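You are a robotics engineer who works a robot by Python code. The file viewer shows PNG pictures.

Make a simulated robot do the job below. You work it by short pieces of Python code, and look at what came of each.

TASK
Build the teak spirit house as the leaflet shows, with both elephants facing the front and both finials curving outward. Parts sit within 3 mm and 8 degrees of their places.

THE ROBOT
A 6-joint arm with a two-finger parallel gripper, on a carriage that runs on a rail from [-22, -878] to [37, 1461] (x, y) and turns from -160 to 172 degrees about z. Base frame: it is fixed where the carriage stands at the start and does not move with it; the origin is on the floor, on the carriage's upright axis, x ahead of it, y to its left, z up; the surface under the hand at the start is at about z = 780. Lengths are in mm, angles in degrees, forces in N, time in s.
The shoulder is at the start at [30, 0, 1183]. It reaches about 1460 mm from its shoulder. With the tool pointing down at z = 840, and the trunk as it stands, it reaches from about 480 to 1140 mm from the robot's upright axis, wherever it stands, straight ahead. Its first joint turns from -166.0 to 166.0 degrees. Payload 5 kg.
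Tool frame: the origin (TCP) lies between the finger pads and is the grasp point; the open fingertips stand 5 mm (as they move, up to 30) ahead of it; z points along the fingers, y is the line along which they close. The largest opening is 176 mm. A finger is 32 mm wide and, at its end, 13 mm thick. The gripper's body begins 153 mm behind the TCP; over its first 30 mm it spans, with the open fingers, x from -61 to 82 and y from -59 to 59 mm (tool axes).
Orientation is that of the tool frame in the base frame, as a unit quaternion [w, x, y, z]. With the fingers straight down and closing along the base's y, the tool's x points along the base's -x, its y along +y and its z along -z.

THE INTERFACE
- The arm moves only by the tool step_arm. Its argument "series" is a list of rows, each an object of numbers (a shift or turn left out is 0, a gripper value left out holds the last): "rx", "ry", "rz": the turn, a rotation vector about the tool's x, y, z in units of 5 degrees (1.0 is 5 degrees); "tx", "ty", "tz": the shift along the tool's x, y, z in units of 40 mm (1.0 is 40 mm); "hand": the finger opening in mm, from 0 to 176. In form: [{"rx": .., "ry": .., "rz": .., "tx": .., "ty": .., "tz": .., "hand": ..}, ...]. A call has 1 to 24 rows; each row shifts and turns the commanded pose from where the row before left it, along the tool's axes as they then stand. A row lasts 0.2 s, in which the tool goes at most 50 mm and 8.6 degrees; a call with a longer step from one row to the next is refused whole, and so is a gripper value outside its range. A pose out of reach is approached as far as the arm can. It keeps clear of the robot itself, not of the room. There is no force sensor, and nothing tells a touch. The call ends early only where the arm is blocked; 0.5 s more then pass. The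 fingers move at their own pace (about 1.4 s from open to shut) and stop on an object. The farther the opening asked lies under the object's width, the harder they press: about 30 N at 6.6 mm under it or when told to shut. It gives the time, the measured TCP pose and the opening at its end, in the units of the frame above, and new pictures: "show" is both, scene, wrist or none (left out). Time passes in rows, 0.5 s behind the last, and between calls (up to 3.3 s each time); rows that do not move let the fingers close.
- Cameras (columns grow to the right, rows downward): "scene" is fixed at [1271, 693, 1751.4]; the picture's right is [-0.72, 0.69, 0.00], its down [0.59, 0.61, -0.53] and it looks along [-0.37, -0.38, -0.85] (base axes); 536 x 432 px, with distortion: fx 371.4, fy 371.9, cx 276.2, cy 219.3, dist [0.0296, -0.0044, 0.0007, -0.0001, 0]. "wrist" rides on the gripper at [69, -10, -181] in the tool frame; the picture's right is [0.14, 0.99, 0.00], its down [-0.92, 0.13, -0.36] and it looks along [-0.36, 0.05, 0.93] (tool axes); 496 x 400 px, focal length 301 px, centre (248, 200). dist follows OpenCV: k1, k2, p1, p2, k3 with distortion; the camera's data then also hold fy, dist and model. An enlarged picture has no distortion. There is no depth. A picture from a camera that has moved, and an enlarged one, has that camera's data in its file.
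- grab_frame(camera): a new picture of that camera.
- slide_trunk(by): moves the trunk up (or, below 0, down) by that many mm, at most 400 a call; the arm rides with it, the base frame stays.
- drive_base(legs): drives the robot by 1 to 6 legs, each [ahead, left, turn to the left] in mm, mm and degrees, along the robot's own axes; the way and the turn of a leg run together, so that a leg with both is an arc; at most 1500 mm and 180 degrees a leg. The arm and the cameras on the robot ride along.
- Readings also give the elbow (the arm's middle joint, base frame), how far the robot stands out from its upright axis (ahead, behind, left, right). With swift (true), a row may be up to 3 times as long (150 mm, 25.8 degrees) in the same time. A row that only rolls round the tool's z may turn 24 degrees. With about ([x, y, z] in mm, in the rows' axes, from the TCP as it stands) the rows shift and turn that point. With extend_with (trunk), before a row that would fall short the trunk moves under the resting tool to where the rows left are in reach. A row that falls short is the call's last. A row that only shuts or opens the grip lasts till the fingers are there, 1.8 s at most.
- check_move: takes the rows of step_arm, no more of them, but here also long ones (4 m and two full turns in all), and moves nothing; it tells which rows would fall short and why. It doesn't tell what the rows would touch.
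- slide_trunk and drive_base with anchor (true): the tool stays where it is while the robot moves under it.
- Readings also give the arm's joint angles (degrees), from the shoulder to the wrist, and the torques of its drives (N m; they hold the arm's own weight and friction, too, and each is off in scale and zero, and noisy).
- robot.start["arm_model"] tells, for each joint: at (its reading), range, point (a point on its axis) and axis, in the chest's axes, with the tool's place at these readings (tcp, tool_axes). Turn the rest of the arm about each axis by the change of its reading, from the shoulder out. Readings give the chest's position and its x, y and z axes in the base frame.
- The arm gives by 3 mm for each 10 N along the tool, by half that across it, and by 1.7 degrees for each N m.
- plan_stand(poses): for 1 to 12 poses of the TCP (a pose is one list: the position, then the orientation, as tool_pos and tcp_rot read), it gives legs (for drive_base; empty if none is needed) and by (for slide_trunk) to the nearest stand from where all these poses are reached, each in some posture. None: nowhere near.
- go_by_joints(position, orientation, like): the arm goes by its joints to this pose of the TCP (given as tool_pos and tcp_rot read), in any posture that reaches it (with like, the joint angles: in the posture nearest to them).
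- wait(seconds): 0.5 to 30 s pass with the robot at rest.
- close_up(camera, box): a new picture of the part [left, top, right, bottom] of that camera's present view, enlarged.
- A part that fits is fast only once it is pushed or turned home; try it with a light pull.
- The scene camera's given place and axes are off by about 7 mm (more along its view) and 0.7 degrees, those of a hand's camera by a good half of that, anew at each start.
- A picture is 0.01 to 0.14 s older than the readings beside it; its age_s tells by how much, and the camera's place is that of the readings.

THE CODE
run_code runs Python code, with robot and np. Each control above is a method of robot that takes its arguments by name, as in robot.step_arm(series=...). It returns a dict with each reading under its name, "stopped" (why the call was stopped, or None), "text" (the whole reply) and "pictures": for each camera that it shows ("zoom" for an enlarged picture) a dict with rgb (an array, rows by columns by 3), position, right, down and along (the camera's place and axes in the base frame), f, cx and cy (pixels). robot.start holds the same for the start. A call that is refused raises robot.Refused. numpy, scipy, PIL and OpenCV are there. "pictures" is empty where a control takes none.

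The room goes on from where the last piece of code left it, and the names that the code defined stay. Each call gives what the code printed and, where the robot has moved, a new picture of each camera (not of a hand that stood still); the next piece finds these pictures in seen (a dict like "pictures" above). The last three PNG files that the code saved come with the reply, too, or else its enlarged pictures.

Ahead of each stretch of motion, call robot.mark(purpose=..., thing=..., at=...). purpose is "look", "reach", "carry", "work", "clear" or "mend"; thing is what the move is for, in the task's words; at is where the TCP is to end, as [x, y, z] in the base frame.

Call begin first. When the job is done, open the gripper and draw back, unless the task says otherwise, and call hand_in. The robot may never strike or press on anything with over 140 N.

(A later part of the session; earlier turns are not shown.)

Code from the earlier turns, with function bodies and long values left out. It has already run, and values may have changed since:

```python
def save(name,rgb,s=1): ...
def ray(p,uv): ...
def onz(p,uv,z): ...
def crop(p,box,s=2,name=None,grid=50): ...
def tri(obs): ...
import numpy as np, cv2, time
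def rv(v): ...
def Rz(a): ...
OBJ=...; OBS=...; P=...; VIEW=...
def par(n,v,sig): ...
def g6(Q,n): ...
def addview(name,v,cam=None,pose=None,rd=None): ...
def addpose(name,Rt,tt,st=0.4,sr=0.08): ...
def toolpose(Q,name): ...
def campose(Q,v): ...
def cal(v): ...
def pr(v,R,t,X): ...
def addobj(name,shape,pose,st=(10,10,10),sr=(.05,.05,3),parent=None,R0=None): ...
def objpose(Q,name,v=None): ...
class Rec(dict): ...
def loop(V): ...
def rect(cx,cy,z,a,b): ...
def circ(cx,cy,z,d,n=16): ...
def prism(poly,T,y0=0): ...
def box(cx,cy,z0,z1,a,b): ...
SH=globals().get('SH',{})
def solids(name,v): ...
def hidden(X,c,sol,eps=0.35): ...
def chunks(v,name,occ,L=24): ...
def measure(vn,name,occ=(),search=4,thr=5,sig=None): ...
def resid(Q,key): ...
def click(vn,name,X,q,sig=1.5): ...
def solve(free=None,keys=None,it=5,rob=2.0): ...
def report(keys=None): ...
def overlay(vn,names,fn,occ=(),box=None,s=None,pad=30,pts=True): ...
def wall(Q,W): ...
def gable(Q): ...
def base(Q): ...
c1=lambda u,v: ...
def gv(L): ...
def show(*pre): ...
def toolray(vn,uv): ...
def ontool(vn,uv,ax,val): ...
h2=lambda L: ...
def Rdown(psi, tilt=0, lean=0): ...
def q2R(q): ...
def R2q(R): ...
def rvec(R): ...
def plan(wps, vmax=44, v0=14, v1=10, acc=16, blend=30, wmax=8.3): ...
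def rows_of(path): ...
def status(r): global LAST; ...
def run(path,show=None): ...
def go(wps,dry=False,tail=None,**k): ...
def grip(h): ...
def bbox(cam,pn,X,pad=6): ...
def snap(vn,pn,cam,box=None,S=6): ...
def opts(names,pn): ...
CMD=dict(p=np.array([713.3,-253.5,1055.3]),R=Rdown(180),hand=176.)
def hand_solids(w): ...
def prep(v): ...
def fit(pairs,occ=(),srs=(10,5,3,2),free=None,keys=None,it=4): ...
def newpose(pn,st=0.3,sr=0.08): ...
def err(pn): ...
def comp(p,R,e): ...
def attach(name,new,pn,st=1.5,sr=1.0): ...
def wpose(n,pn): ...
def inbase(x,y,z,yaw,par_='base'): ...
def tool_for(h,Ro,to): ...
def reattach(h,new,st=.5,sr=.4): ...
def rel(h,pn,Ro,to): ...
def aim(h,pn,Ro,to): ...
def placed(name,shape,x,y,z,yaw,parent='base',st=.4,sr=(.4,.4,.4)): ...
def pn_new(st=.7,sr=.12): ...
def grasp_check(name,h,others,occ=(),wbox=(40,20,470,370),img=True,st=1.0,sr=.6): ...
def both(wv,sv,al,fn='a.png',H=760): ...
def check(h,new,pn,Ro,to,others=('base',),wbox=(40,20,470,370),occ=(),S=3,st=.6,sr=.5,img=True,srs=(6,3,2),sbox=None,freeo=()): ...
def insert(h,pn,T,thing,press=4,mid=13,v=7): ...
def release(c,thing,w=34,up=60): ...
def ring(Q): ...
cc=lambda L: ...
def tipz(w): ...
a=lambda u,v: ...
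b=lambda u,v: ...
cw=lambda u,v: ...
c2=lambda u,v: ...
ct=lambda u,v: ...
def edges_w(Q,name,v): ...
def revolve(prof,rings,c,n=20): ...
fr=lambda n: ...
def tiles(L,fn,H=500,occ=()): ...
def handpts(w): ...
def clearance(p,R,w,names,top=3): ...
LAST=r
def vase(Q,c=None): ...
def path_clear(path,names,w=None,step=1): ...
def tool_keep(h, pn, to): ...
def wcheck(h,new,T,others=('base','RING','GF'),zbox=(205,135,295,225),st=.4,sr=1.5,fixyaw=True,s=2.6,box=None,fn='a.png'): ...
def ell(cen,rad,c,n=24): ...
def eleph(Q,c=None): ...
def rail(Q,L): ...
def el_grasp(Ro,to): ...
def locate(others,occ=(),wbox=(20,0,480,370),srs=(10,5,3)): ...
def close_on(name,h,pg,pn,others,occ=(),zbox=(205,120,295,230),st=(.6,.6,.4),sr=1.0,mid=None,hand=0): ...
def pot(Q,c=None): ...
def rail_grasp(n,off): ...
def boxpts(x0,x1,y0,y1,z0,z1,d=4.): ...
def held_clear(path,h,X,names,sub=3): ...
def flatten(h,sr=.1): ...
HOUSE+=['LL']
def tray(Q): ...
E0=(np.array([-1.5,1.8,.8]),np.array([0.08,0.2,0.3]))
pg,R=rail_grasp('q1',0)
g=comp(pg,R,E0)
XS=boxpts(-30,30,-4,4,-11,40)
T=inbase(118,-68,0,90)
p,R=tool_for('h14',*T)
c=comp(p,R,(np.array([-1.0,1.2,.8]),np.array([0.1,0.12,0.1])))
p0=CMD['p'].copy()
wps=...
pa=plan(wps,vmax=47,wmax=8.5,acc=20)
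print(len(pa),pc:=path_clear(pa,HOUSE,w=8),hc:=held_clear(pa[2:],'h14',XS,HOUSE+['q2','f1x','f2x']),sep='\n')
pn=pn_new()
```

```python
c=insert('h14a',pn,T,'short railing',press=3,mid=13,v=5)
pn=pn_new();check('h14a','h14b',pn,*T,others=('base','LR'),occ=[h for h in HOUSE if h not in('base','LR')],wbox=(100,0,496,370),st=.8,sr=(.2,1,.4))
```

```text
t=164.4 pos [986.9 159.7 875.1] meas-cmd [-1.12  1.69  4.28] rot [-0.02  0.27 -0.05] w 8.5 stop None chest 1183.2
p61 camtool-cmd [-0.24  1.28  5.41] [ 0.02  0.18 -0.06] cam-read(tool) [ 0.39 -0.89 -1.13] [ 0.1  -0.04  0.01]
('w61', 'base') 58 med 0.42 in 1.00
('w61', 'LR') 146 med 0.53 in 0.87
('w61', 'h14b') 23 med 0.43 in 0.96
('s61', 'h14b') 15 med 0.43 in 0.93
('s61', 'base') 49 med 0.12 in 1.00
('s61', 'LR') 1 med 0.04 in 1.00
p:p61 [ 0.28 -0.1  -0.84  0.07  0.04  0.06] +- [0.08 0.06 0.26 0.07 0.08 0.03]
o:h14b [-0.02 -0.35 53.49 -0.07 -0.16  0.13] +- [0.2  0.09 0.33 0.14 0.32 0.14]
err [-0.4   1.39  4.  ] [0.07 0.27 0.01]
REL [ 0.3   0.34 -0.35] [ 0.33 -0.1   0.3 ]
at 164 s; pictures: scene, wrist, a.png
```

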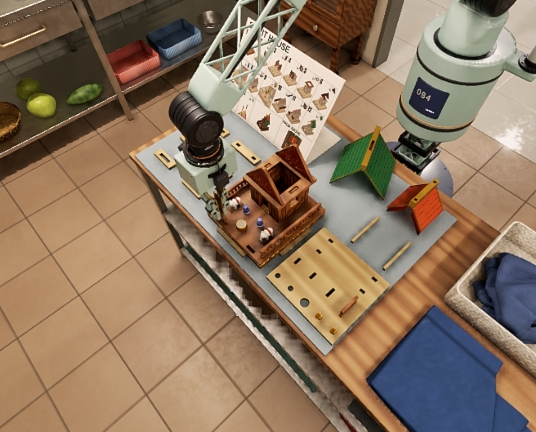

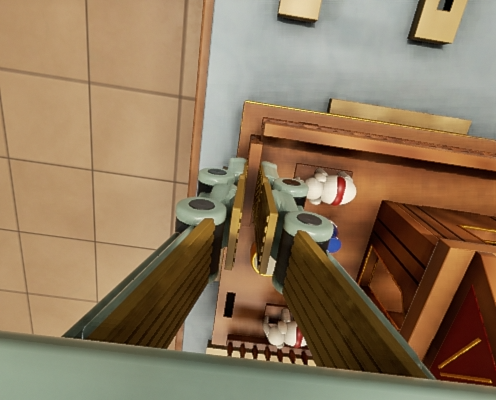

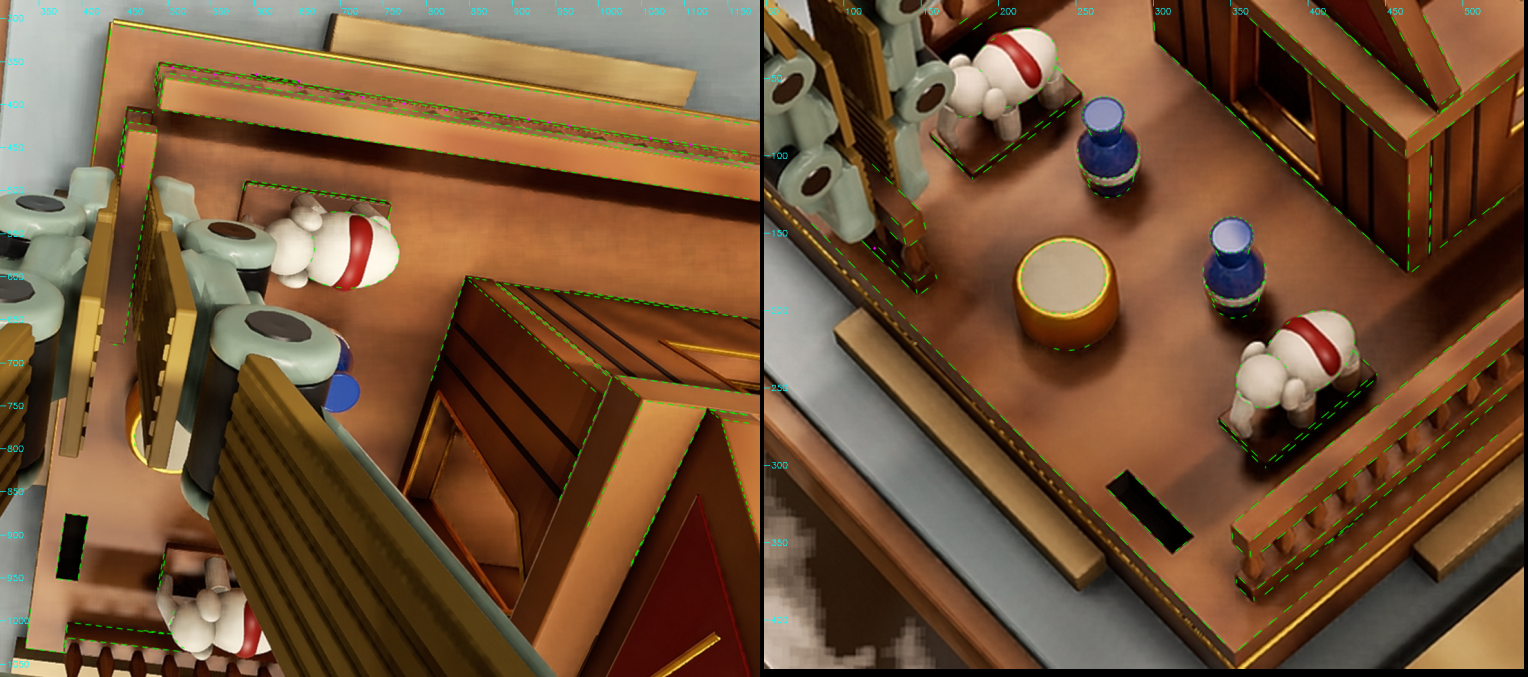

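```python
robot.mark(purpose='clear',thing='short railing',at=list(c['p']+[0,0,50]))
run([(c['p']+[0,0,-.7],CMD['R'],0),(c['p']+[0,0,-.7],CMD['R'],22)])
placed('QR','rs',118,-68,0,90,st=.4,sr=(.5,.3,.5));HOUSE+=['QR']
E0=(np.array([-2.0,1.9,1.6]),np.array([0.0,0.33,0.35]))
pg,R=rail_grasp('q2',0);g=comp(pg,R,E0);p0=CMD['p'].copy();print(pg)
wps=[dict(p=p0+[0,0,50],b=18,v=24),dict(p=g['p']+[0,0,72],R=g['R'],b=26,hand=26),dict(p=g['p'],v=22)]
pa=plan(wps,vmax=47,acc=20);print(len(pa),pc:=path_clear(pa,HOUSE+['tray','q2','f1x','f2x']));assert pc[0][0][0]>2
robot.mark(purpose='reach',thing='short railing',at=list(pg));run(pa)
pn=locate(['tray','q2'],['f1x','f2x']);print(toolpose(P,pn)[1]-pg)
assert np.linalg.norm(toolpose(P,pn)[1]-pg)<3.5
WF2='w'+pn[1:]+'f';prep(snap(WF2,pn,'wrist',[140,225,340,350],4))
pn=close_on('q2','h15',pg,pn,['tray'],['q2','f1x','f2x'],mid=20,zbox=(215,120,300,250),st=(1,1,.5),sr=.25);flatten('h15')
assert 7<LAST['gripper_width']<9
T=inbase(118,68,0,90);p,R=tool_for('h15',*T);c=comp(p,R,(np.array([-1.0,1.3,1.2]),np.array([0.0,0.25,-0.1])));p0=CMD['p'].copy();print(c['p'],rvec(c['R']@CMD['R'].T))
wps=[dict(p=p0+[0,0,18],v=14,b=0),dict(p=p0+[0,0,98],b=35,v=34),dict(p=c['p']+[6,-2,76],R=c['R'],b=22),dict(p=c['p']+[0,0,18],v=20)]
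pa=plan(wps,vmax=47,wmax=8.5,acc=20);print(len(pa),pc:=path_clear(pa,HOUSE,w=8),hc:=held_clear(pa[2:],'h15',XS,HOUSE+['f1x','f2x']),sep='\n')
assert pc[0][0][0]>5 and all(v[0]>4 for n,v in hc)
robot.mark(purpose='carry',thing='short railing',at=list(p));run(pa)
pn=pn_new();check('h15','h15a',pn,*T,others=('base','QR','LL'),occ=[h for h in HOUSE if h not in('base','QR','LL')],wbox=(100,0,496,370),st=.6,sr=(.1,.5,.3))
```

```text
t=165.3 pos [986.9 159.7 875.1] meas-cmd [-1.12  1.69  1.98] rot [-0.02  0.11 -0.05] w 21.9 stop None chest 1183.2
[920.28158575 588.75208072 851.62528505]
18 [((6.6, 'tip+', 'QR'), 0), ((7.1, 'distal+', 'q2'), 17), ((7.2, 'tip+', 'q2'), 16)]
t=169.3 pos [919.4 589.2 850.6] meas-cmd [-2.88  2.35  0.57] rot [-0.12  0.22  0.24] w 26.0 stop None chest 1183.2
p62 camtool-cmd [-0.65  0.44  1.37] [-0.08  0.26  0.34] cam-read(tool) [-2.27 -1.85 -0.79] [-0.04  0.04 -0.1 ]
('w62', 'tray') 30 med 0.11 in 1.00
('w62', 'q2') 59 med 0.73 in 0.80
err [-2.16  1.77  0.48] [-0.03  0.28  0.33]
[-0.15832858 -0.129491   -1.12057151]
t=170.1 pos [919.4 589.1 850.9] meas-cmd [-2.88  2.25  0.87] rot [-0.01  0.21  0.24] w 7.9 stop None chest 1183.2
p63 camtool-cmd [-0.7   0.42  1.53] [-0.06  0.21  0.34] cam-read(tool) [-2.22 -1.77 -0.66] [ 0.05 -0.01 -0.1 ]
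('w63', 'tray') 31 med 0.03 in 1.00
err [-1.98  1.61  0.66] [0.02 0.23 0.3 ]
('w63z', 'h15') 56 med 0.44 in 0.96
o:h15 [-0.19  0.3  51.57  0.43 -0.02  0.07] +- [0.06 0.05 0.26 0.08 0.09 0.08]
(array([920.58, 588.89, 799.11]), array([ 0.55, -0.01]), np.float64(-1.2))
[991.89317517 293.40797592 872.04184641] [-0.47568735 -0.07518437 90.29415884]
19
[((18.3, 'tip+', 'EL'), 18), ((21.9, 'tip-', 'LL'), 17), ((28.8, 'tip+', 'LL'), 16)]
[('base', (5.8, 16)), ('LL', (7.3, 14)), ('POT', (13.7, 15)), ('f1x', (23.5, 2))]
t=174.5 pos [991.  297.2 893.5] meas-cmd [-0.89  3.79  3.46] rot [-0.4   0.23  0.02] w 7.9 stop None chest 1183.2
p64 camtool-cmd [0.53 1.98 2.64] [-0.34  0.22 -0.08] cam-read(tool) [ 1.77 -1.46  0.83] [ 0.01 -0.06  0.09]
('w64', 'base') 39 med 0.42 in 0.95
('w64', 'QR') 19 med 0.32 in 1.00
('w64', 'LL') 46 med 0.31 in 1.00
('w64', 'h15a') 25 med 0.36 in 1.00
('s64', 'h15a') 14 med 0.47 in 1.00
('s64', 'base') 21 med 0.05 in 1.00
('s64', 'LL') 68 med 0.49 in 0.97
p:p64 [-0.3  -0.33 -0.21  0.07 -0.17 -0.16] +- [0.09 0.11 0.19 0.09 0.07 0.04]
o:h15a [-0.13 -0.27 51.06 -0.02 -0.02 -0.32] +- [0.13 0.07 0.3  0.09 0.21 0.14]
err [-0.48  2.55  2.84] [-0.29  0.06 -0.19]
REL [ 0.78  0.95 20.15] [-0.27 -0.22 -0.41]
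at 175 s; pictures: scene, wrist, a.png
```

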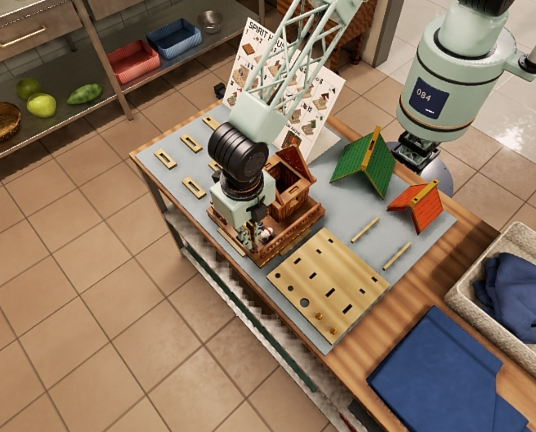

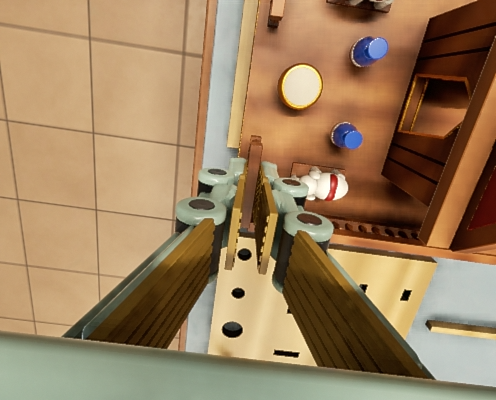

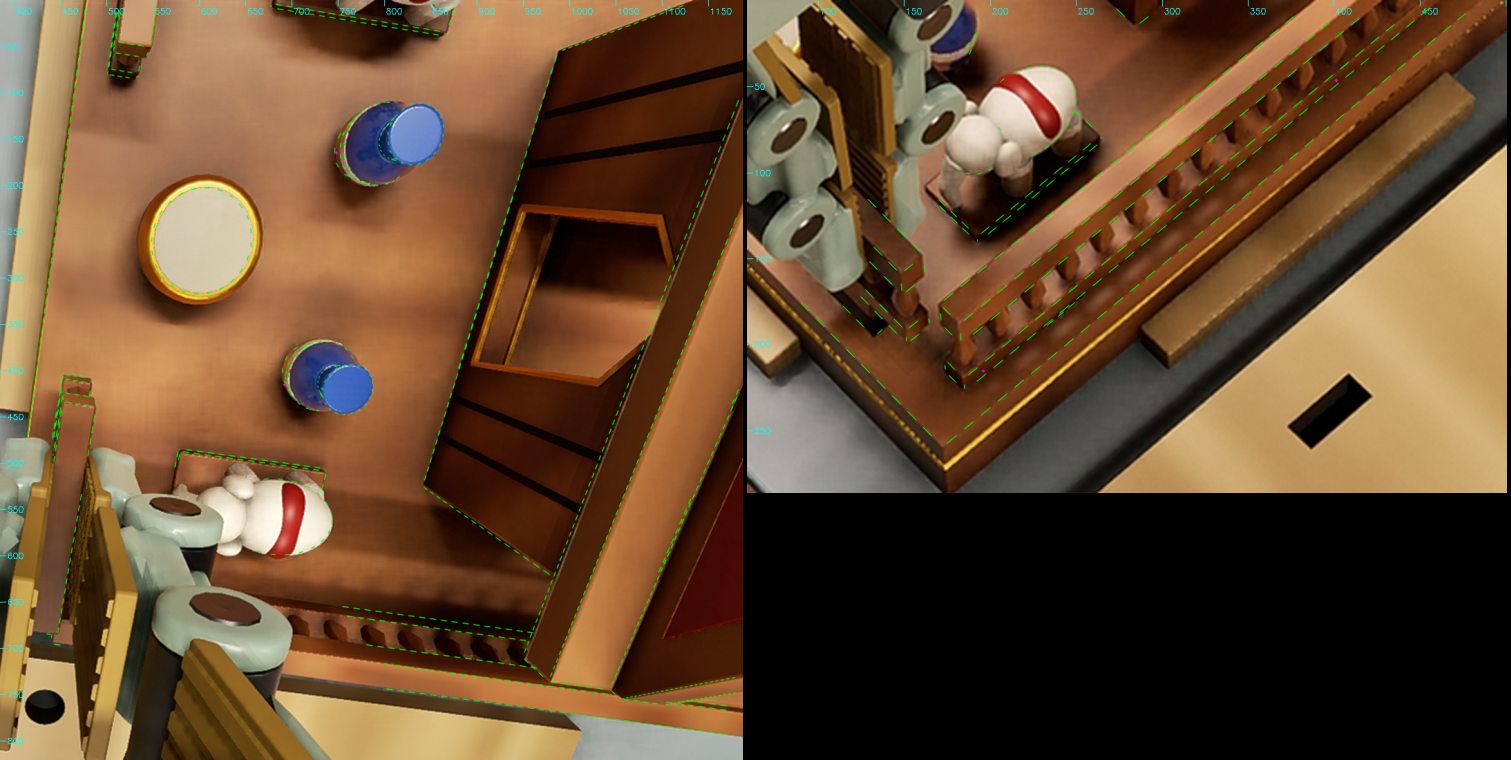

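```python
c=insert('h15a',pn,T,'short railing',press=3,mid=13,v=5)
pn=pn_new();check('h15a','h15b',pn,*T,others=('base','QR','LL'),occ=[h for h in HOUSE if h not in('base','QR','LL')],wbox=(100,0,496,370),st=.8,sr=(.2,1,.4))
crop(VIEW['s0'],[1235,680,1675,1165],2.2,'b.png');save('c.png',VIEW['w29r']['rgb'][300:900],1.8)
```

```text
t=175.8 pos [991.5 295.3 871.7] meas-cmd [0.23 3.07 4.81] rot [-0.27  0.26 -0.06] w 7.9 stop None chest 1183.3
p65 camtool-cmd [-1.13  1.1   5.98] [-0.23  0.21 -0.13] cam-read(tool) [ 1.99  1.33 -1.17] [ 0.05 -0.03  0.06]
('w65', 'base') 38 med 0.25 in 1.00
('w65', 'QR') 17 med 0.35 in 1.00
('w65', 'LL') 44 med 0.44 in 1.00
('w65', 'h15b') 27 med 0.66 in 0.96
('s65', 'h15b') 12 med 0.34 in 1.00
('s65', 'base') 19 med 0.07 in 1.00
('s65', 'LL') 61 med 0.53 in 0.97
p:p65 [-0.12  0.13  0.01  0.04 -0.16 -0.12] +- [0.06 0.08 0.18 0.08 0.07 0.03]
o:h15b [-0.1  -0.19 50.86 -0.    0.02 -0.27] +- [0.14 0.09 0.33 0.13 0.23 0.15]
err [-0.57  2.22  5.4 ] [-0.21  0.08 -0.22]
REL [-0.17 -0.3  -0.24] [0.04 0.04 0.02]
at 176 s; pictures: scene, wrist, a.png, b.png, c.png
```

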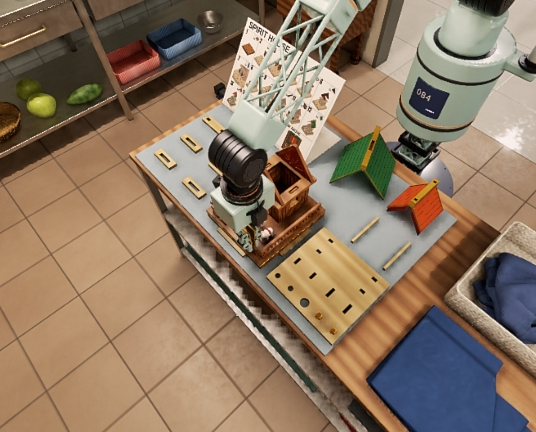

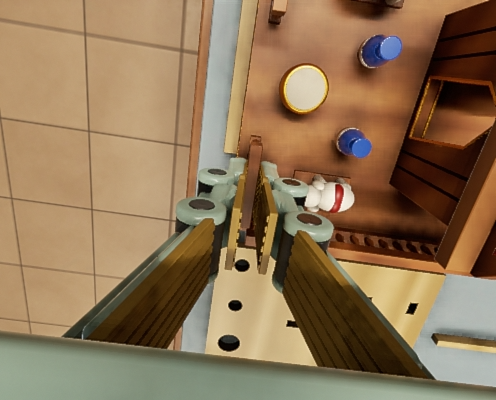

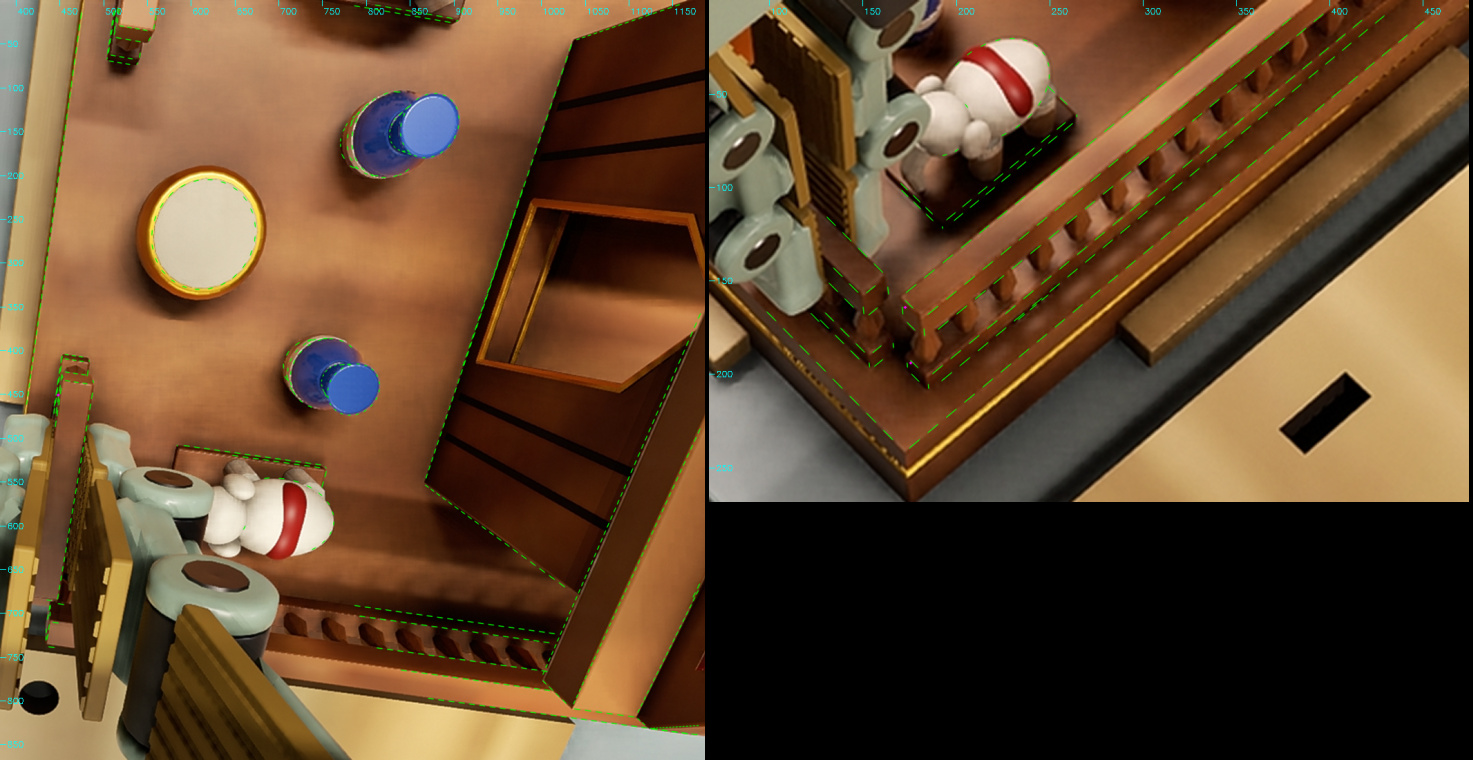

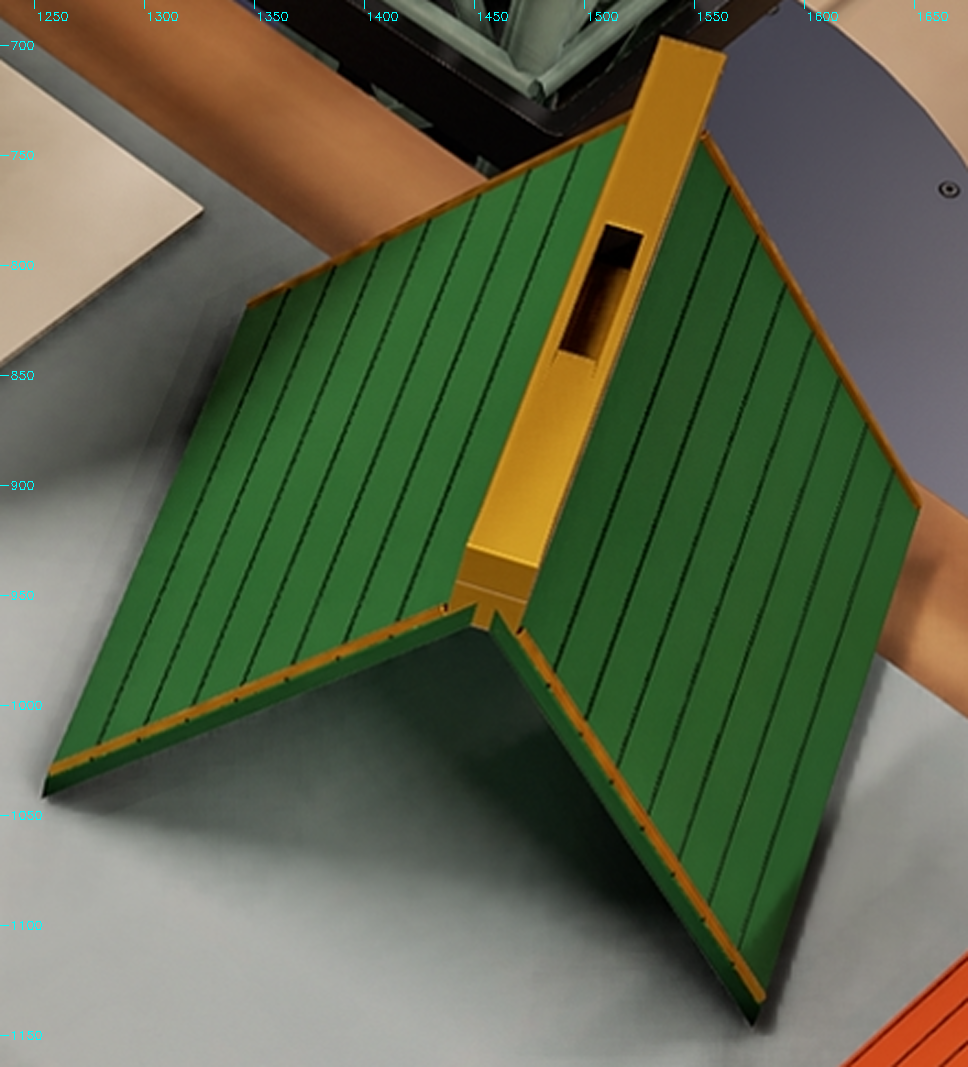

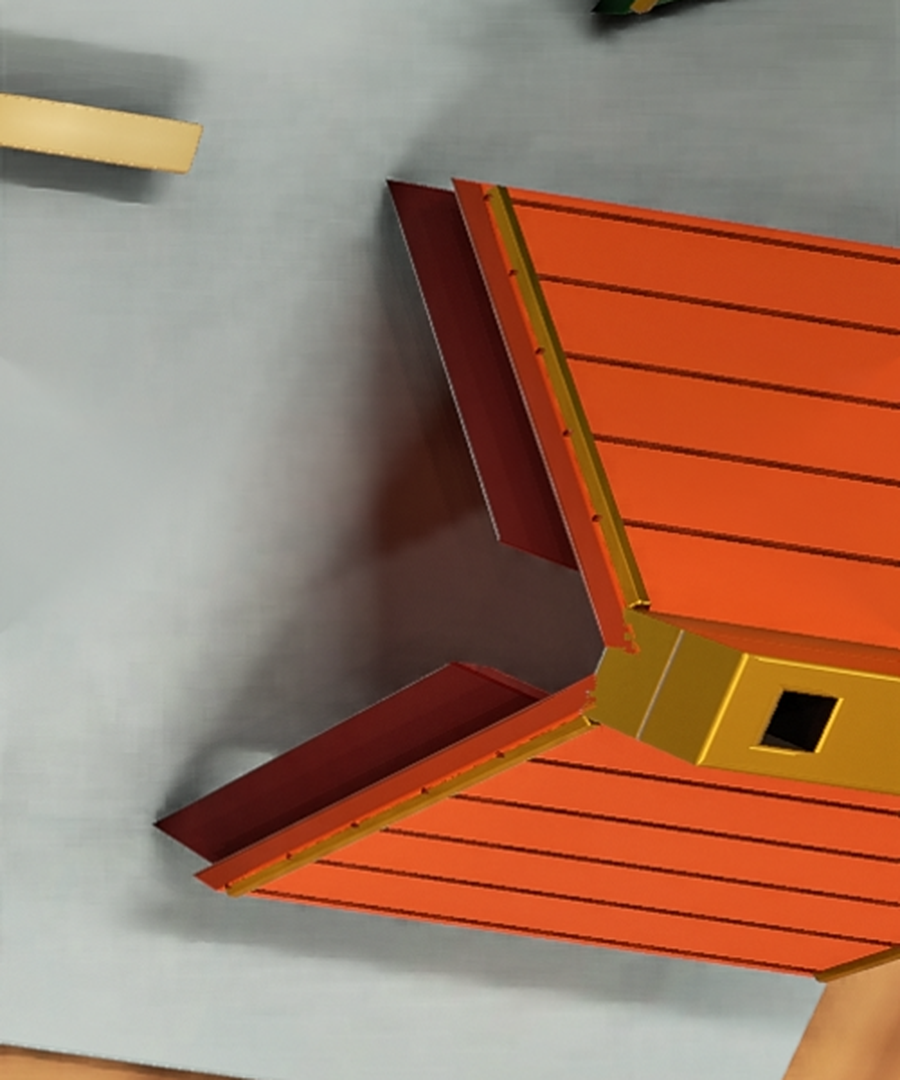

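```python
s0=cal('s0');wg=cal('w24g');cg=lambda u,v:(1235+u/2.2-.27,680+v/2.2-.27)
GP={}
for n,(p_,q_) in {'top nl':((467,544),(271,701)),'top nr':((538,567),(279,757)),'slot nl':((558,349),(543,651)),'slot fl':((606,225),(729,607)),'slot fr':((643,232),(731,640)),'eave nl':((43,797),(71,220)),'seam nl':((457,582),(252,671)),'side nl':((449,606),(241,644))}.items():
    GP[n],e=tri([(s0,cg(*p_)),(wg,q_)]);print(n,GP[n].round(1),round(e,1))
zt=GP['top nl'][2];X=onz(s0,np.array([cg(661,36),cg(726,55),cg(467,544),cg(538,567)]),zt);print(X,onz(s0,np.array([cg(43,797),cg(754,1025)]),785.9),onz(wg,np.array([642,64]),785.9))
cen=X.mean(0);d=X[2:].mean(0)-X[:2].mean(0);yaw=np.degrees(np.arctan2(d[1],d[0]));print(cen,np.linalg.norm(d),yaw)
def onplane(p,uv,n,X0):
    d=ray(p,np.array(uv,float));return p['position']+d*((X0-p['position'])@n)/(d@n)
Rr=Rz(yaw);o=np.array([cen[0],cen[1],785.9])
for uv in [(43,797),(754,1025),(481,628),(471,626),(490,630),(449,606),(524,626),(52,775),(764,1001),(457,582)]: print(uv,(Rr.T@(onplane(s0,cg(*uv),Rr[:,0],X[2:].mean(0))-o)).round(1))
# orange
wr=cal('w29r');co=lambda u,v:(u/1.8-.22,300+v/1.8-.22);c3=lambda u,v:(1220+u/1.4-.14,660+v/1.4-.14)
OP={}
for n,(p_,q_) in {'top nl':((734,674),(744,653)),'top nr':((771,703),(698,766)),'hole n':((771,668),(800,721)),'foot nl':((527,769),(386,179)),'foot nr':((788,973),(153,823)),'eave nl':((531,737),(453,178)),'eave nr':((807,951),(193,876)),'foot in r':((728,797),(453,661))}.items():
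    OP[n],e=tri([(s0,c3(*p_)),(wr,co(*q_))]);print(n,OP[n].round(1),round(e,1))
zo=OP['top nl'][2];XO=onz(s0,np.array([c3(930,490),c3(968,517),c3(734,674),c3(771,703),c3(930,520),c3(771,668)]),zo);print(XO)
crop(VIEW['s0'],[1580,990,1950,1370],2.7,'b.png');save('c.png',VIEW['w27r']['rgb'][450:],1.3)
```

```text
top nl [611.3 355.7 919.3] 0.1
top nr [605.6 370.6 919.6] 0.1
slot nl [553.3 334.5 919.8] 0.1
slot fl [515.1 318.3 919.1] 0.4
slot fr [512.2 326.1 920.3] 0.1
eave nl [643.2 282.4 788.1] 0.0
seam nl [611.3 356.  906.7] 0.1
side nl [610.3 355.1 896.5] 0.3
[[459.38711013 290.34544832 919.29784854]
 [453.42961692 304.6800941  919.29784854]
 [611.38124635 355.68328377 919.29784854]
 [605.38650305 370.45479611 919.29784854]] [[641.81421246 281.51807644 785.9       ]
 [571.62849425 443.38832699 785.9       ]] [490.17113062 217.46594218 785.9       ]
[532.39611911 330.29090558 919.29784854] 165.51187378711828 23.333470745091166
(43, 797) [ 82.8 -87.9   2.1]
(754, 1025) [82.8 88.2  2.5]
(481, 628) [ 82.8   0.2 108.7]
(471, 626) [ 82.8  -2.  108.4]
(490, 630) [ 82.8   2.2 108.9]
(449, 606) [ 82.8  -7.8 112.5]
(524, 626) [ 82.8   9.  113.5]
(52, 775) [ 82.8 -86.8  11.5]
(764, 1001) [82.8 88.1 12.4]
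(457, 582) [ 82.8  -7.7 120.9]
top nl [600.9 524.3 904.4] 0.1
top nr [603.4 539.7 907.1] 0.4
hole n [592.6 531.8 907.6] 0.3
foot nl [596.  473.9 785.1] 0.2
foot nr [599.9 589.8 786.7] 0.0
eave nl [600.2 471.7 808.7] 0.0
eave nr [604.9 591.7 811.2] 0.1
foot in r [598.2 541.7 846. ] 0.2
[[490.6052893  526.37048125 904.43321535]
 [491.21777809 541.72038993 904.43321535]
 [600.99686922 524.29953884 904.43321535]
 [601.87064209 539.31981331 904.43321535]
 [501.47266018 533.51511979 904.43321535]
 [590.36271105 531.32644658 904.43321535]]
at 176 s; pictures: b.png, c.png
```

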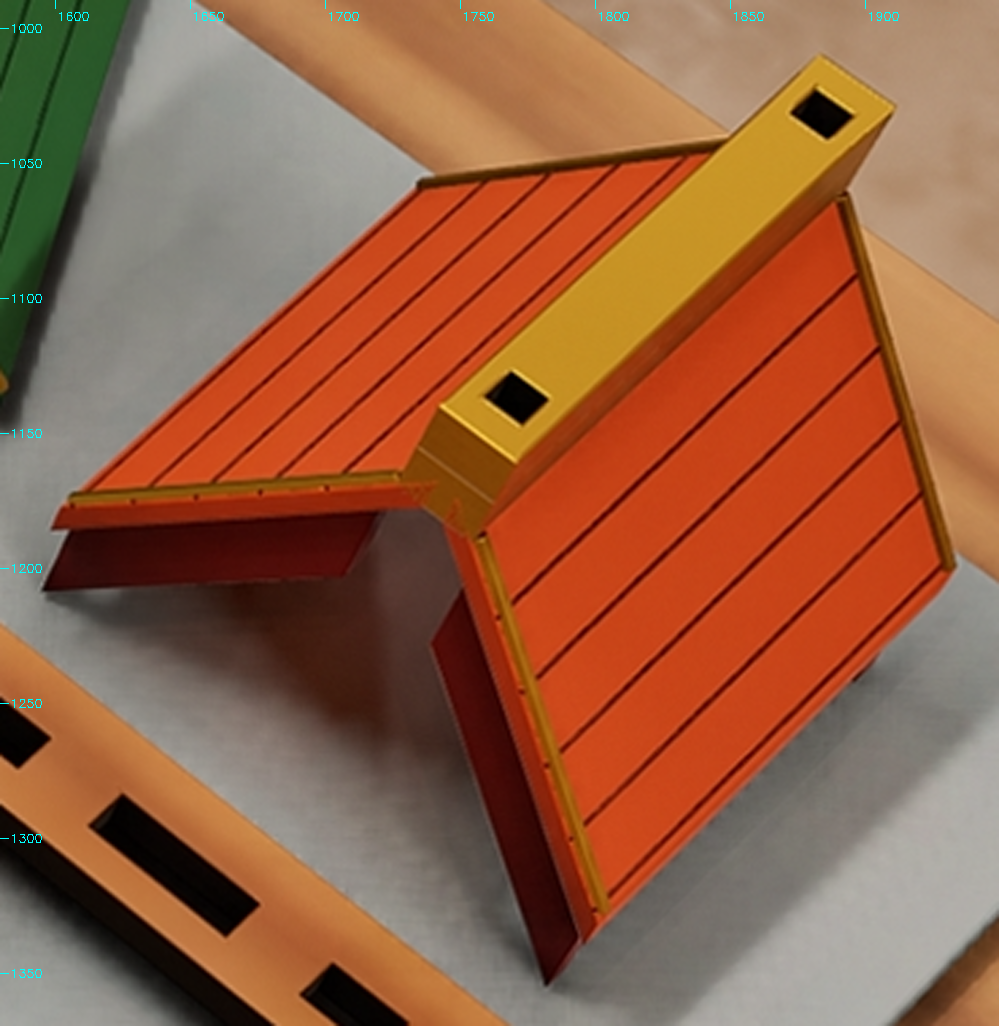

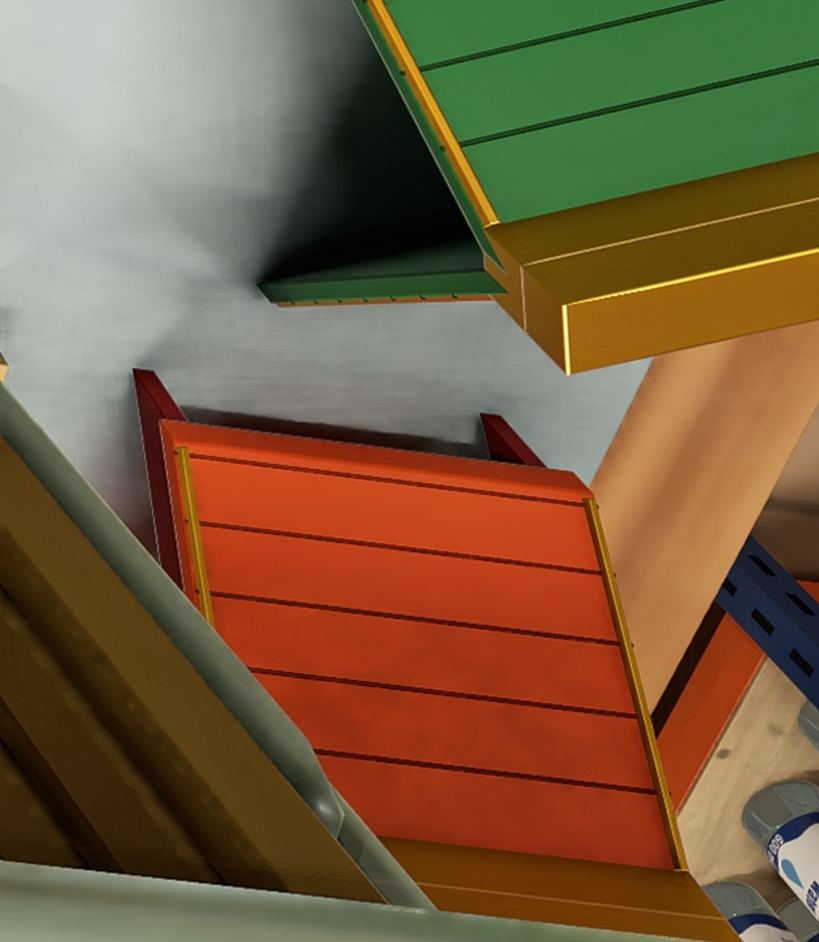

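```python
for n,v,sg in [('L',165.6,2),('w',15.8,1),('H',133.4,2),('We',88,2),('e0',1,2),('tv',9.6,1),('sl',41,1.5),('sw',8.8,1)]: par('G.'+n,v,sg)
def xprism(poly,L,x0=0):
    e,s=prism(poly,L);f=lambda A:np.stack([A[...,1]+x0,A[...,0],A[...,2]],-1);return f(e),f(s)
def green(Q):
    q=lambda n:Q['G.'+n];We,e0,tv=q('We'),q('e0'),q('tv');za=e0+1.25*We
    e,s=box(0,0,za-2.5,q('H'),q('L'),q('w'));E=[e[[2,6,10,11,1,3,5,7]],rect(0,0,q('H'),q('sl'),q('sw'))];S=[s]
    for a in(-1,1):
        e,s=xprism([(a*We,e0),(a*3,za-3.75),(a*3,za+tv-3.75),(a*We,e0+tv)],q('L'));E.append(e[[0,4,8,3,7]]);S.append(s)
    return np.concatenate(E),S
SH['green']=green
addobj('gr','green',[cen[0],cen[1],785.9,0,0,yaw],(3,3,.05),(.05,.05,2))
ks=[(v,'gr') for v in('s0','w24g','w27r','w25','w28','w3')];fit(ks,['base'],srs=(5,3,2),free=lambda n:n.startswith(('G.','o:gr')),keys=ks);show('G.','o:gr');report([k for k in ks if k in OBS])
for n,v,sg in [('L',110,2),('w',15.8,1),('H',121,2),('We',60,2),('e0',23.5,2),('tv',8,2),('hx',44.5,1),('hw',8.6,1),('fy',58,2),('fx',51,2)]: par('O.'+n,v,sg)
def orange(Q):
    q=lambda n:Q['O.'+n];We,e0,tv=q('We'),q('e0'),q('tv');za=e0+1.25*We
    e,s=box(0,0,za-6,q('H'),q('L'),q('w'));E=[e[[2,6,10,11,1,3,5,7]]]+[rect(a*q('hx'),0,q('H'),q('hw'),q('hw')) for a in(-1,1)];S=[s]
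    for a in(-1,1):
        e,s=xprism([(a*We,e0),(a*5,za-6.25),(a*5,za+tv-6.25),(a*We,e0+tv)],q('L'));E.append(e[[0,4,8]]);S.append(s)
        for b in(-1,1):
            e,s=xprism([(a*q('fy'),0),(a*10,1.25*(q('fy')-10)),(a*10,za-12),(a*q('fy'),za-1.25*q('fy'))],6,b*(q('fx')-3));E.append(e[[4 if b>0 else 0]]);S.append(s)
    return np.concatenate(E),S
SH['orange']=orange
XO=onz(s0,np.array([c3(930,520),c3(771,668)]),907.3);addobj('or','orange',[*XO.mean(0)[:2],785.9,0,0,-1.4],(3,3,.05),(.05,.05,2))
ks=[(v,'or') for v in('s0','w29r','w27r','w19')];fit(ks,['gr'],srs=(6,4,3,2),free=lambda n:n.startswith(('O.','o:or')),keys=ks);show('O.','o:or');report([k for k in ks if k in OBS])
both('w24g','s0',['gr']);both('w29r','s0',['or'],'b.png')
SH['leaf']=lambda Q:(np.zeros((0,2,3)),[np.array([[643,-249,786],[652,177,786],[495,-243,1050],[503,181,1050],[452,-243,786],[461,181,786]],float)])
addobj('leaf','leaf',np.zeros(6),0,0)
```

```text
G.L=166.09 G.w=15.97 G.H=133.75 G.We=88.15 G.e0=2.38 G.tv=9.60 G.sl=40.68 G.sw=8.72
o:gr [532.72 330.52 785.9    0.05   0.02  23.24] +- [0.11 0.09 0.05 0.03 0.04 0.04]
('s0', 'gr') 53 med 0.43 in 1.00
('w24g', 'gr') 91 med 0.10 in 0.99
('w27r', 'gr') 72 med 0.42 in 0.99
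('w25', 'gr') 54 med 0.25 in 1.00
('w28', 'gr') 38 med 0.38 in 0.92
('w3', 'gr') 22 med 0.11 in 1.00
O.L=109.61 O.w=15.81 O.H=122.09 O.We=60.02 O.e0=24.88 O.tv=8.00 O.hx=43.85 O.hw=7.82 O.fy=59.81 O.fx=50.66
o:or [549.07 532.99 785.9    0.    -0.02  -1.42] +- [0.14 0.07 0.05 0.03 0.04 0.04]
('s0', 'or') 61 med 0.34 in 1.00
('w29r', 'or') 68 med 0.23 in 1.00
('w27r', 'or') 3 med 0.27 in 1.00
('w19', 'or') 34 med 0.13 in 1.00
at 176 s; pictures: a.png, b.png
```

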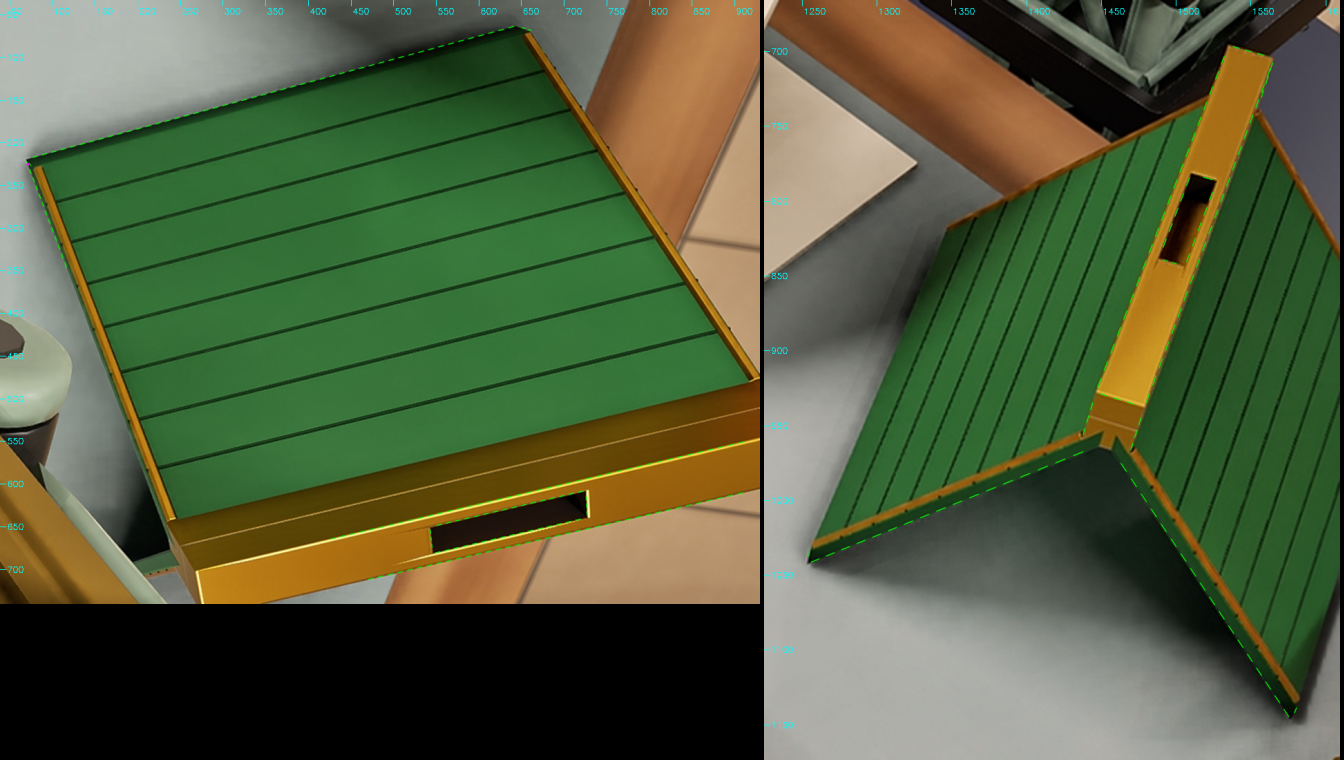

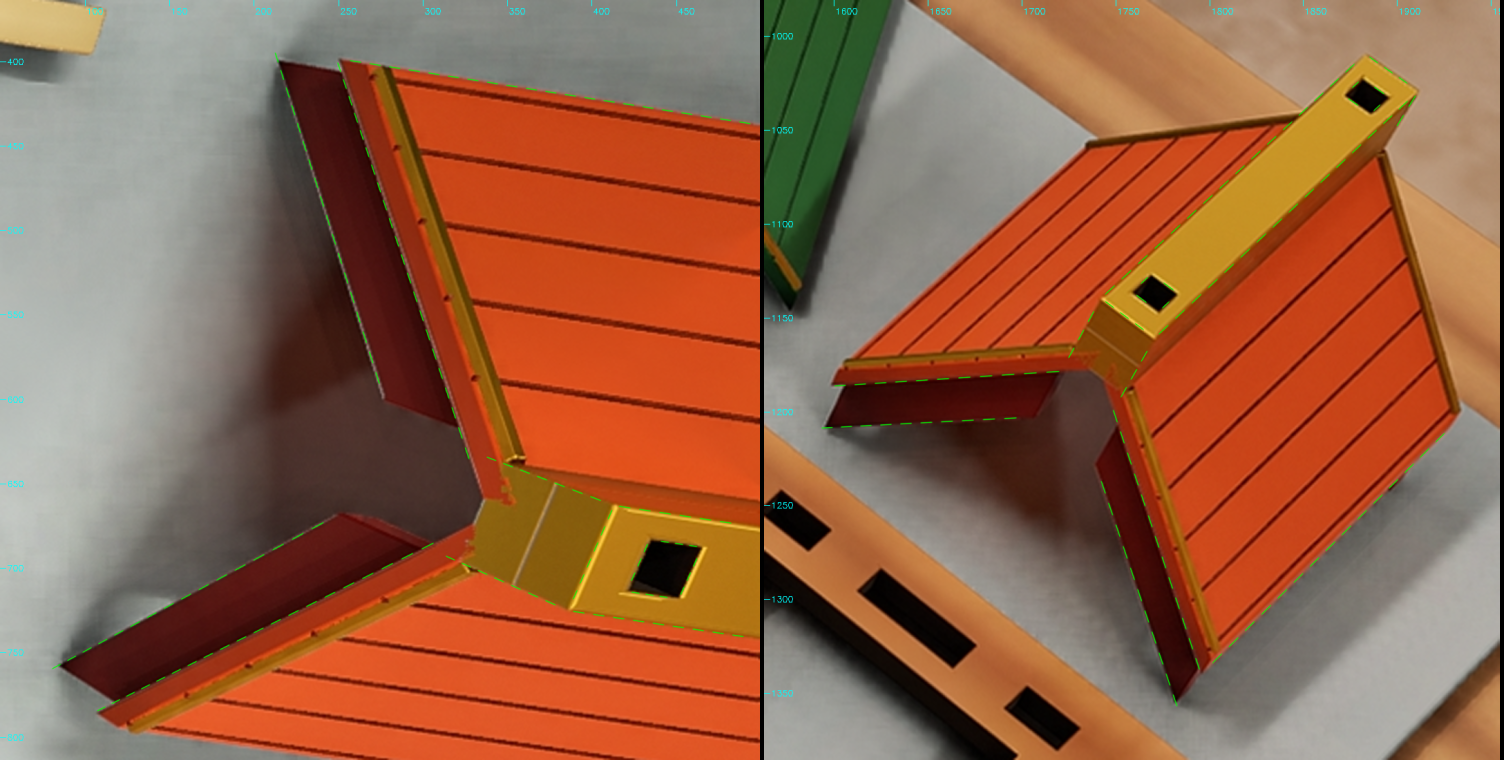

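```python
robot.mark(purpose='clear',thing='short railing',at=list(c['p']+[0,0,50]))
run([(c['p']+[0,0,0],CMD['R'],0),(c['p']+[0,0,0],CMD['R'],22)])
placed('QL','rs',118,68,0,90,st=.4,sr=(.5,.3,.5));HOUSE+=['QL']
E0=(np.array([-1.0,1.8,1.6]),np.array([0.0,0.2,0.1]))
Ro,to=objpose(P,'gr');pg=to+[0,0,P['G.H']-17+29];R=Ro@Rdown(180);g=comp(pg,R,E0);p0=CMD['p'].copy();print(pg)
wps=[dict(p=p0+[0,0,40],b=0,v=24),dict(p=p0+[-10,25,150],b=60,hand=34),dict(p=g['p']+[0,0,85],R=g['R'],b=35),dict(p=g['p'],v=22)]
pa=plan(wps,vmax=47,acc=20);print(len(pa),pc:=path_clear(pa,HOUSE+['gr','or','leaf']));assert pc[0][0][0]>2
print(path_clear(pa[3:-3],HOUSE+['gr','or','leaf']));print(robot.check_move(series=rows_of(pa))['text'])
robot.mark(purpose='reach',thing='green roof',at=list(pg));run(pa)
pn=locate(['gr','or','base'],HOUSE[1:]);print(toolpose(P,pn)[1]-pg);overlay('w'+pn[1:],['gr','or','base'],'a.png');
```

```text
t=176.6 pos [989.3 294.6 871. ] meas-cmd [-1.97  2.37  1.11] rot [-0.19  0.02 -0.06] w 21.7 stop None chest 1183.2
[532.72227708 330.52219544 931.65484394]
19 [((6.7, 'tip+', 'QL'), 0), ((6.8, 'tip+', 'gr'), 18), ((7.0, 'tip+', 'gr'), 17)]
[((18.0, 'tip+', 'gr'), 12), ((24.0, 'tip-', 'gr'), 11), ((25.7, 'tip-', 'GB'), 6)]
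every row is in reach
t=180.8 pos [532.3 329.8 932.6] meas-cmd [-1.42  1.08  2.55] rot [-0.15  0.14  0.4 ] w 33.9 stop None chest 1183.2
p66 camtool-cmd [-0.23  0.81  3.8 ] [0.02 0.14 0.3 ] cam-read(tool) [-0.99 -0.72 -1.26] [-0.15 -0.07  0.1 ]
('w66', 'gr') 85 med 0.61 in 0.82
('w66', 'or') 26 med 0.35 in 0.96
('w66', 'base') 4 med 0.13 in 1.00
err [-1.27  1.35  2.49] [0.03 0.15 0.21]
[-0.26827676 -0.45455922  0.88975247]
at 181 s; pictures: scene, wrist, a.png
```

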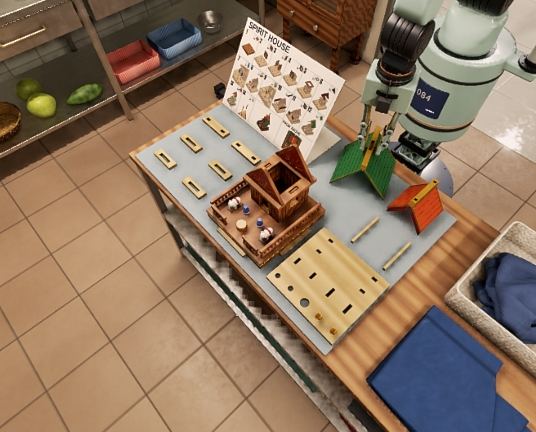

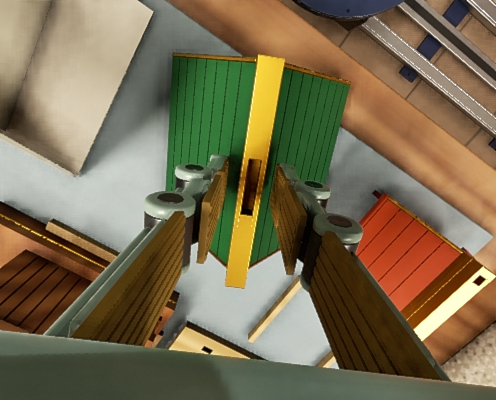

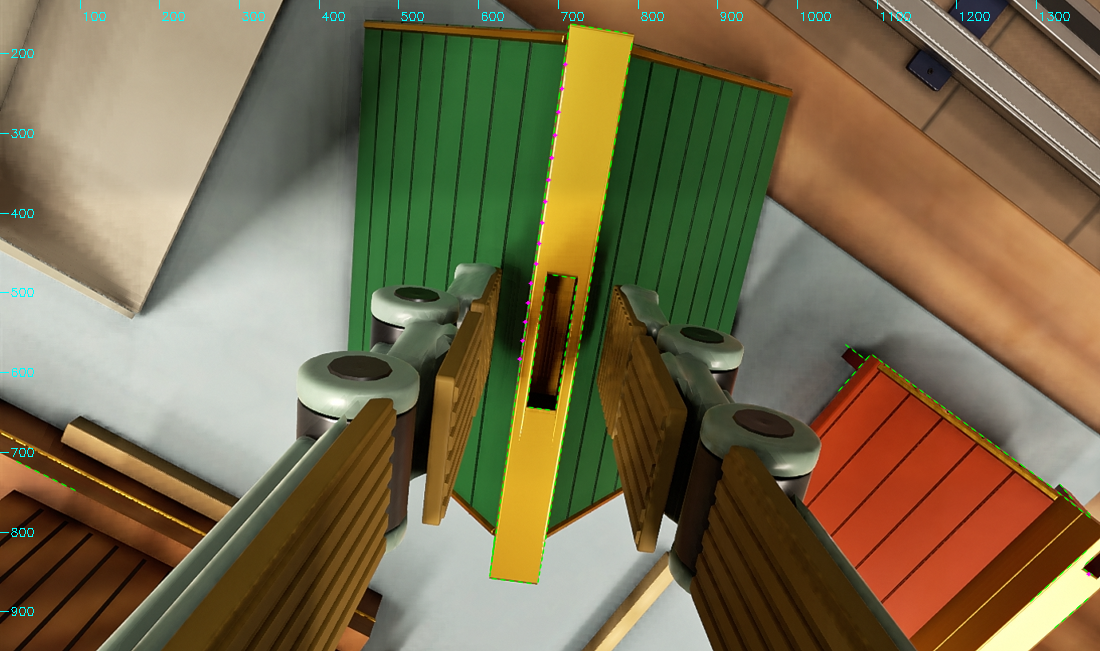

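```python
grip(0)
pn=grasp_check('gr','h16',['or','base'],HOUSE[1:],img=False,st=.8,sr=.4)
assert 14.5<LAST['gripper_width']<17
sols=green(P)[1];XG=np.concatenate([np.array([[x,a*y,P['G.e0']+1.25*(88-y)+dz] for x in np.linspace(-83,83,30) for y in np.linspace(3,88,18) for a in(-1,1) for dz in(0,9.6)])])
zs=P['o:GF.2']+95.15-(P['G.e0']+1.25*P['G.We']);print(zs,g6(P,'o:GF'),g6(P,'o:GB'))
T=inbase(0.1,-0.25,zs,0,'RING');p,R=tool_for('h16',*T);c=comp(p,R,(np.array([-1.0,1.5,1.0]),np.array([0.05,0.15,0.25])));p0=CMD['p'].copy();print(c['p'],rvec(c['R']@CMD['R'].T))
wps=[dict(p=p0+[0,0,25],v=18,b=0),dict(p=p0+[25,0,275],b=95),dict(p=c['p']+[0,0,135],R=c['R'],b=45),dict(p=c['p']+[0,0,16],v=26)]
pa=plan(wps,acc=16);print(len(pa),pc:=path_clear(pa,HOUSE+['leaf'],w=16),hc:=held_clear(pa[:-2],'h16',XG,HOUSE+['leaf','or']),sep='\n');print(robot.check_move(series=rows_of(pa))['text'])
assert all(v[0]>10 for n,v in hc)
robot.mark(purpose='carry',thing='green roof',at=list(p));run(pa)
pn=pn_new();check('h16','h16a',pn,*T,others=('base','LL','LR','tray'),occ=[h for h in HOUSE if h not in('base','LR','LL')],wbox=(0,0,496,370),st=.6,sr=.6)
```

```text
t=181.6 pos [532.2 329.7 933. ] meas-cmd [-1.52  0.98  2.95] rot [-0.04  0.16  0.29] w 15.8 stop None chest 1183.2
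p67 camtool-cmd [-0.33  0.76  4.06] [0.01 0.08 0.27] cam-read(tool) [-1.   -0.68 -1.11] [-0.01 -0.09  0.02]
('w67', 'or') 23 med 0.43 in 1.00
('w67', 'base') 2 med 0.29 in 1.00
('w67', 'h16') 63 med 0.69 in 0.98
('s67', 'h16') 43 med 0.33 in 1.00
p:p67 [-0.16  0.43 -0.24 -0.05  0.08 -0.12] +- [0.18 0.12 0.2  0.06 0.08 0.04]
o:h16 [ -0.94   0.23 147.25   0.18  -0.14  -0.07] +- [0.28 0.22 0.18 0.1  0.13 0.05]
err [-1.09  1.29  3.26] [-0.06  0.2   0.16]
(array([533.29, 330.53, 786.07]), array([ 0.11, -0.1 ]), np.float64(23.17))
-7.003737521525608 [55.84306311 -0.15858524 10.41923247 -0.19863413 -0.05819056 90.03694076] [-55.60294264  -0.46549728  10.44832744  -0.15513347   0.06063457  90.11764232]
[ 817.61734571  229.53373948 1055.61076207] [ -0.25178146   0.24329474 -24.6569753 ]
19
[((34.3, 'tip+', 'GF'), 18), ((35.9, 'tip-', 'GB'), 17), ((48.9, 'body', 'leaf'), 0)]
[('GF', (25.6, 16)), ('GB', (26.1, 16)), ('leaf', (26.4, 7)), ('RING', (28.2, 16))]
every row is in reach
t=185.8 pos [ 816.8  232.4 1072.5] meas-cmd [-0.82  2.87  0.89] rot [-0.23  0.22  0.37] w 15.8 stop None chest 1183.2
p68 camtool-cmd [0.08 1.35 2.36] [-0.13  0.03  0.38] cam-read(tool) [-0.91 -1.51 -1.46] [-0.1  -0.19 -0.01]
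('w68', 'base') 1 med 0.38 in 1.00
('w68', 'LL') 9 med 0.33 in 1.00
('w68', 'LR') 13 med 0.22 in 1.00
('w68', 'tray') 43 med 0.17 in 1.00
('w68', 'h16a') 60 med 0.61 in 1.00
('s68', 'h16a') 60 med 0.38 in 1.00
('s68', 'base') 22 med 0.18 in 1.00
('s68', 'LL') 33 med 0.68 in 1.00
('s68', 'LR') 21 med 0.26 in 1.00
p:p68 [ 0.07  0.05 -0.24  0.05 -0.    0.02] +- [0.19 0.18 0.27 0.04 0.05 0.04]
o:h16a [ -0.6    0.07 146.98   0.08  -0.04   0.08] +- [0.19 0.16 0.15 0.07 0.08 0.05]
err [-0.3   2.16  1.38] [-0.12  0.12  0.4 ]
REL [ 0.43  0.07 16.65] [-0.27  0.07  0.3 ]
at 186 s; pictures: scene, wrist, a.png
```

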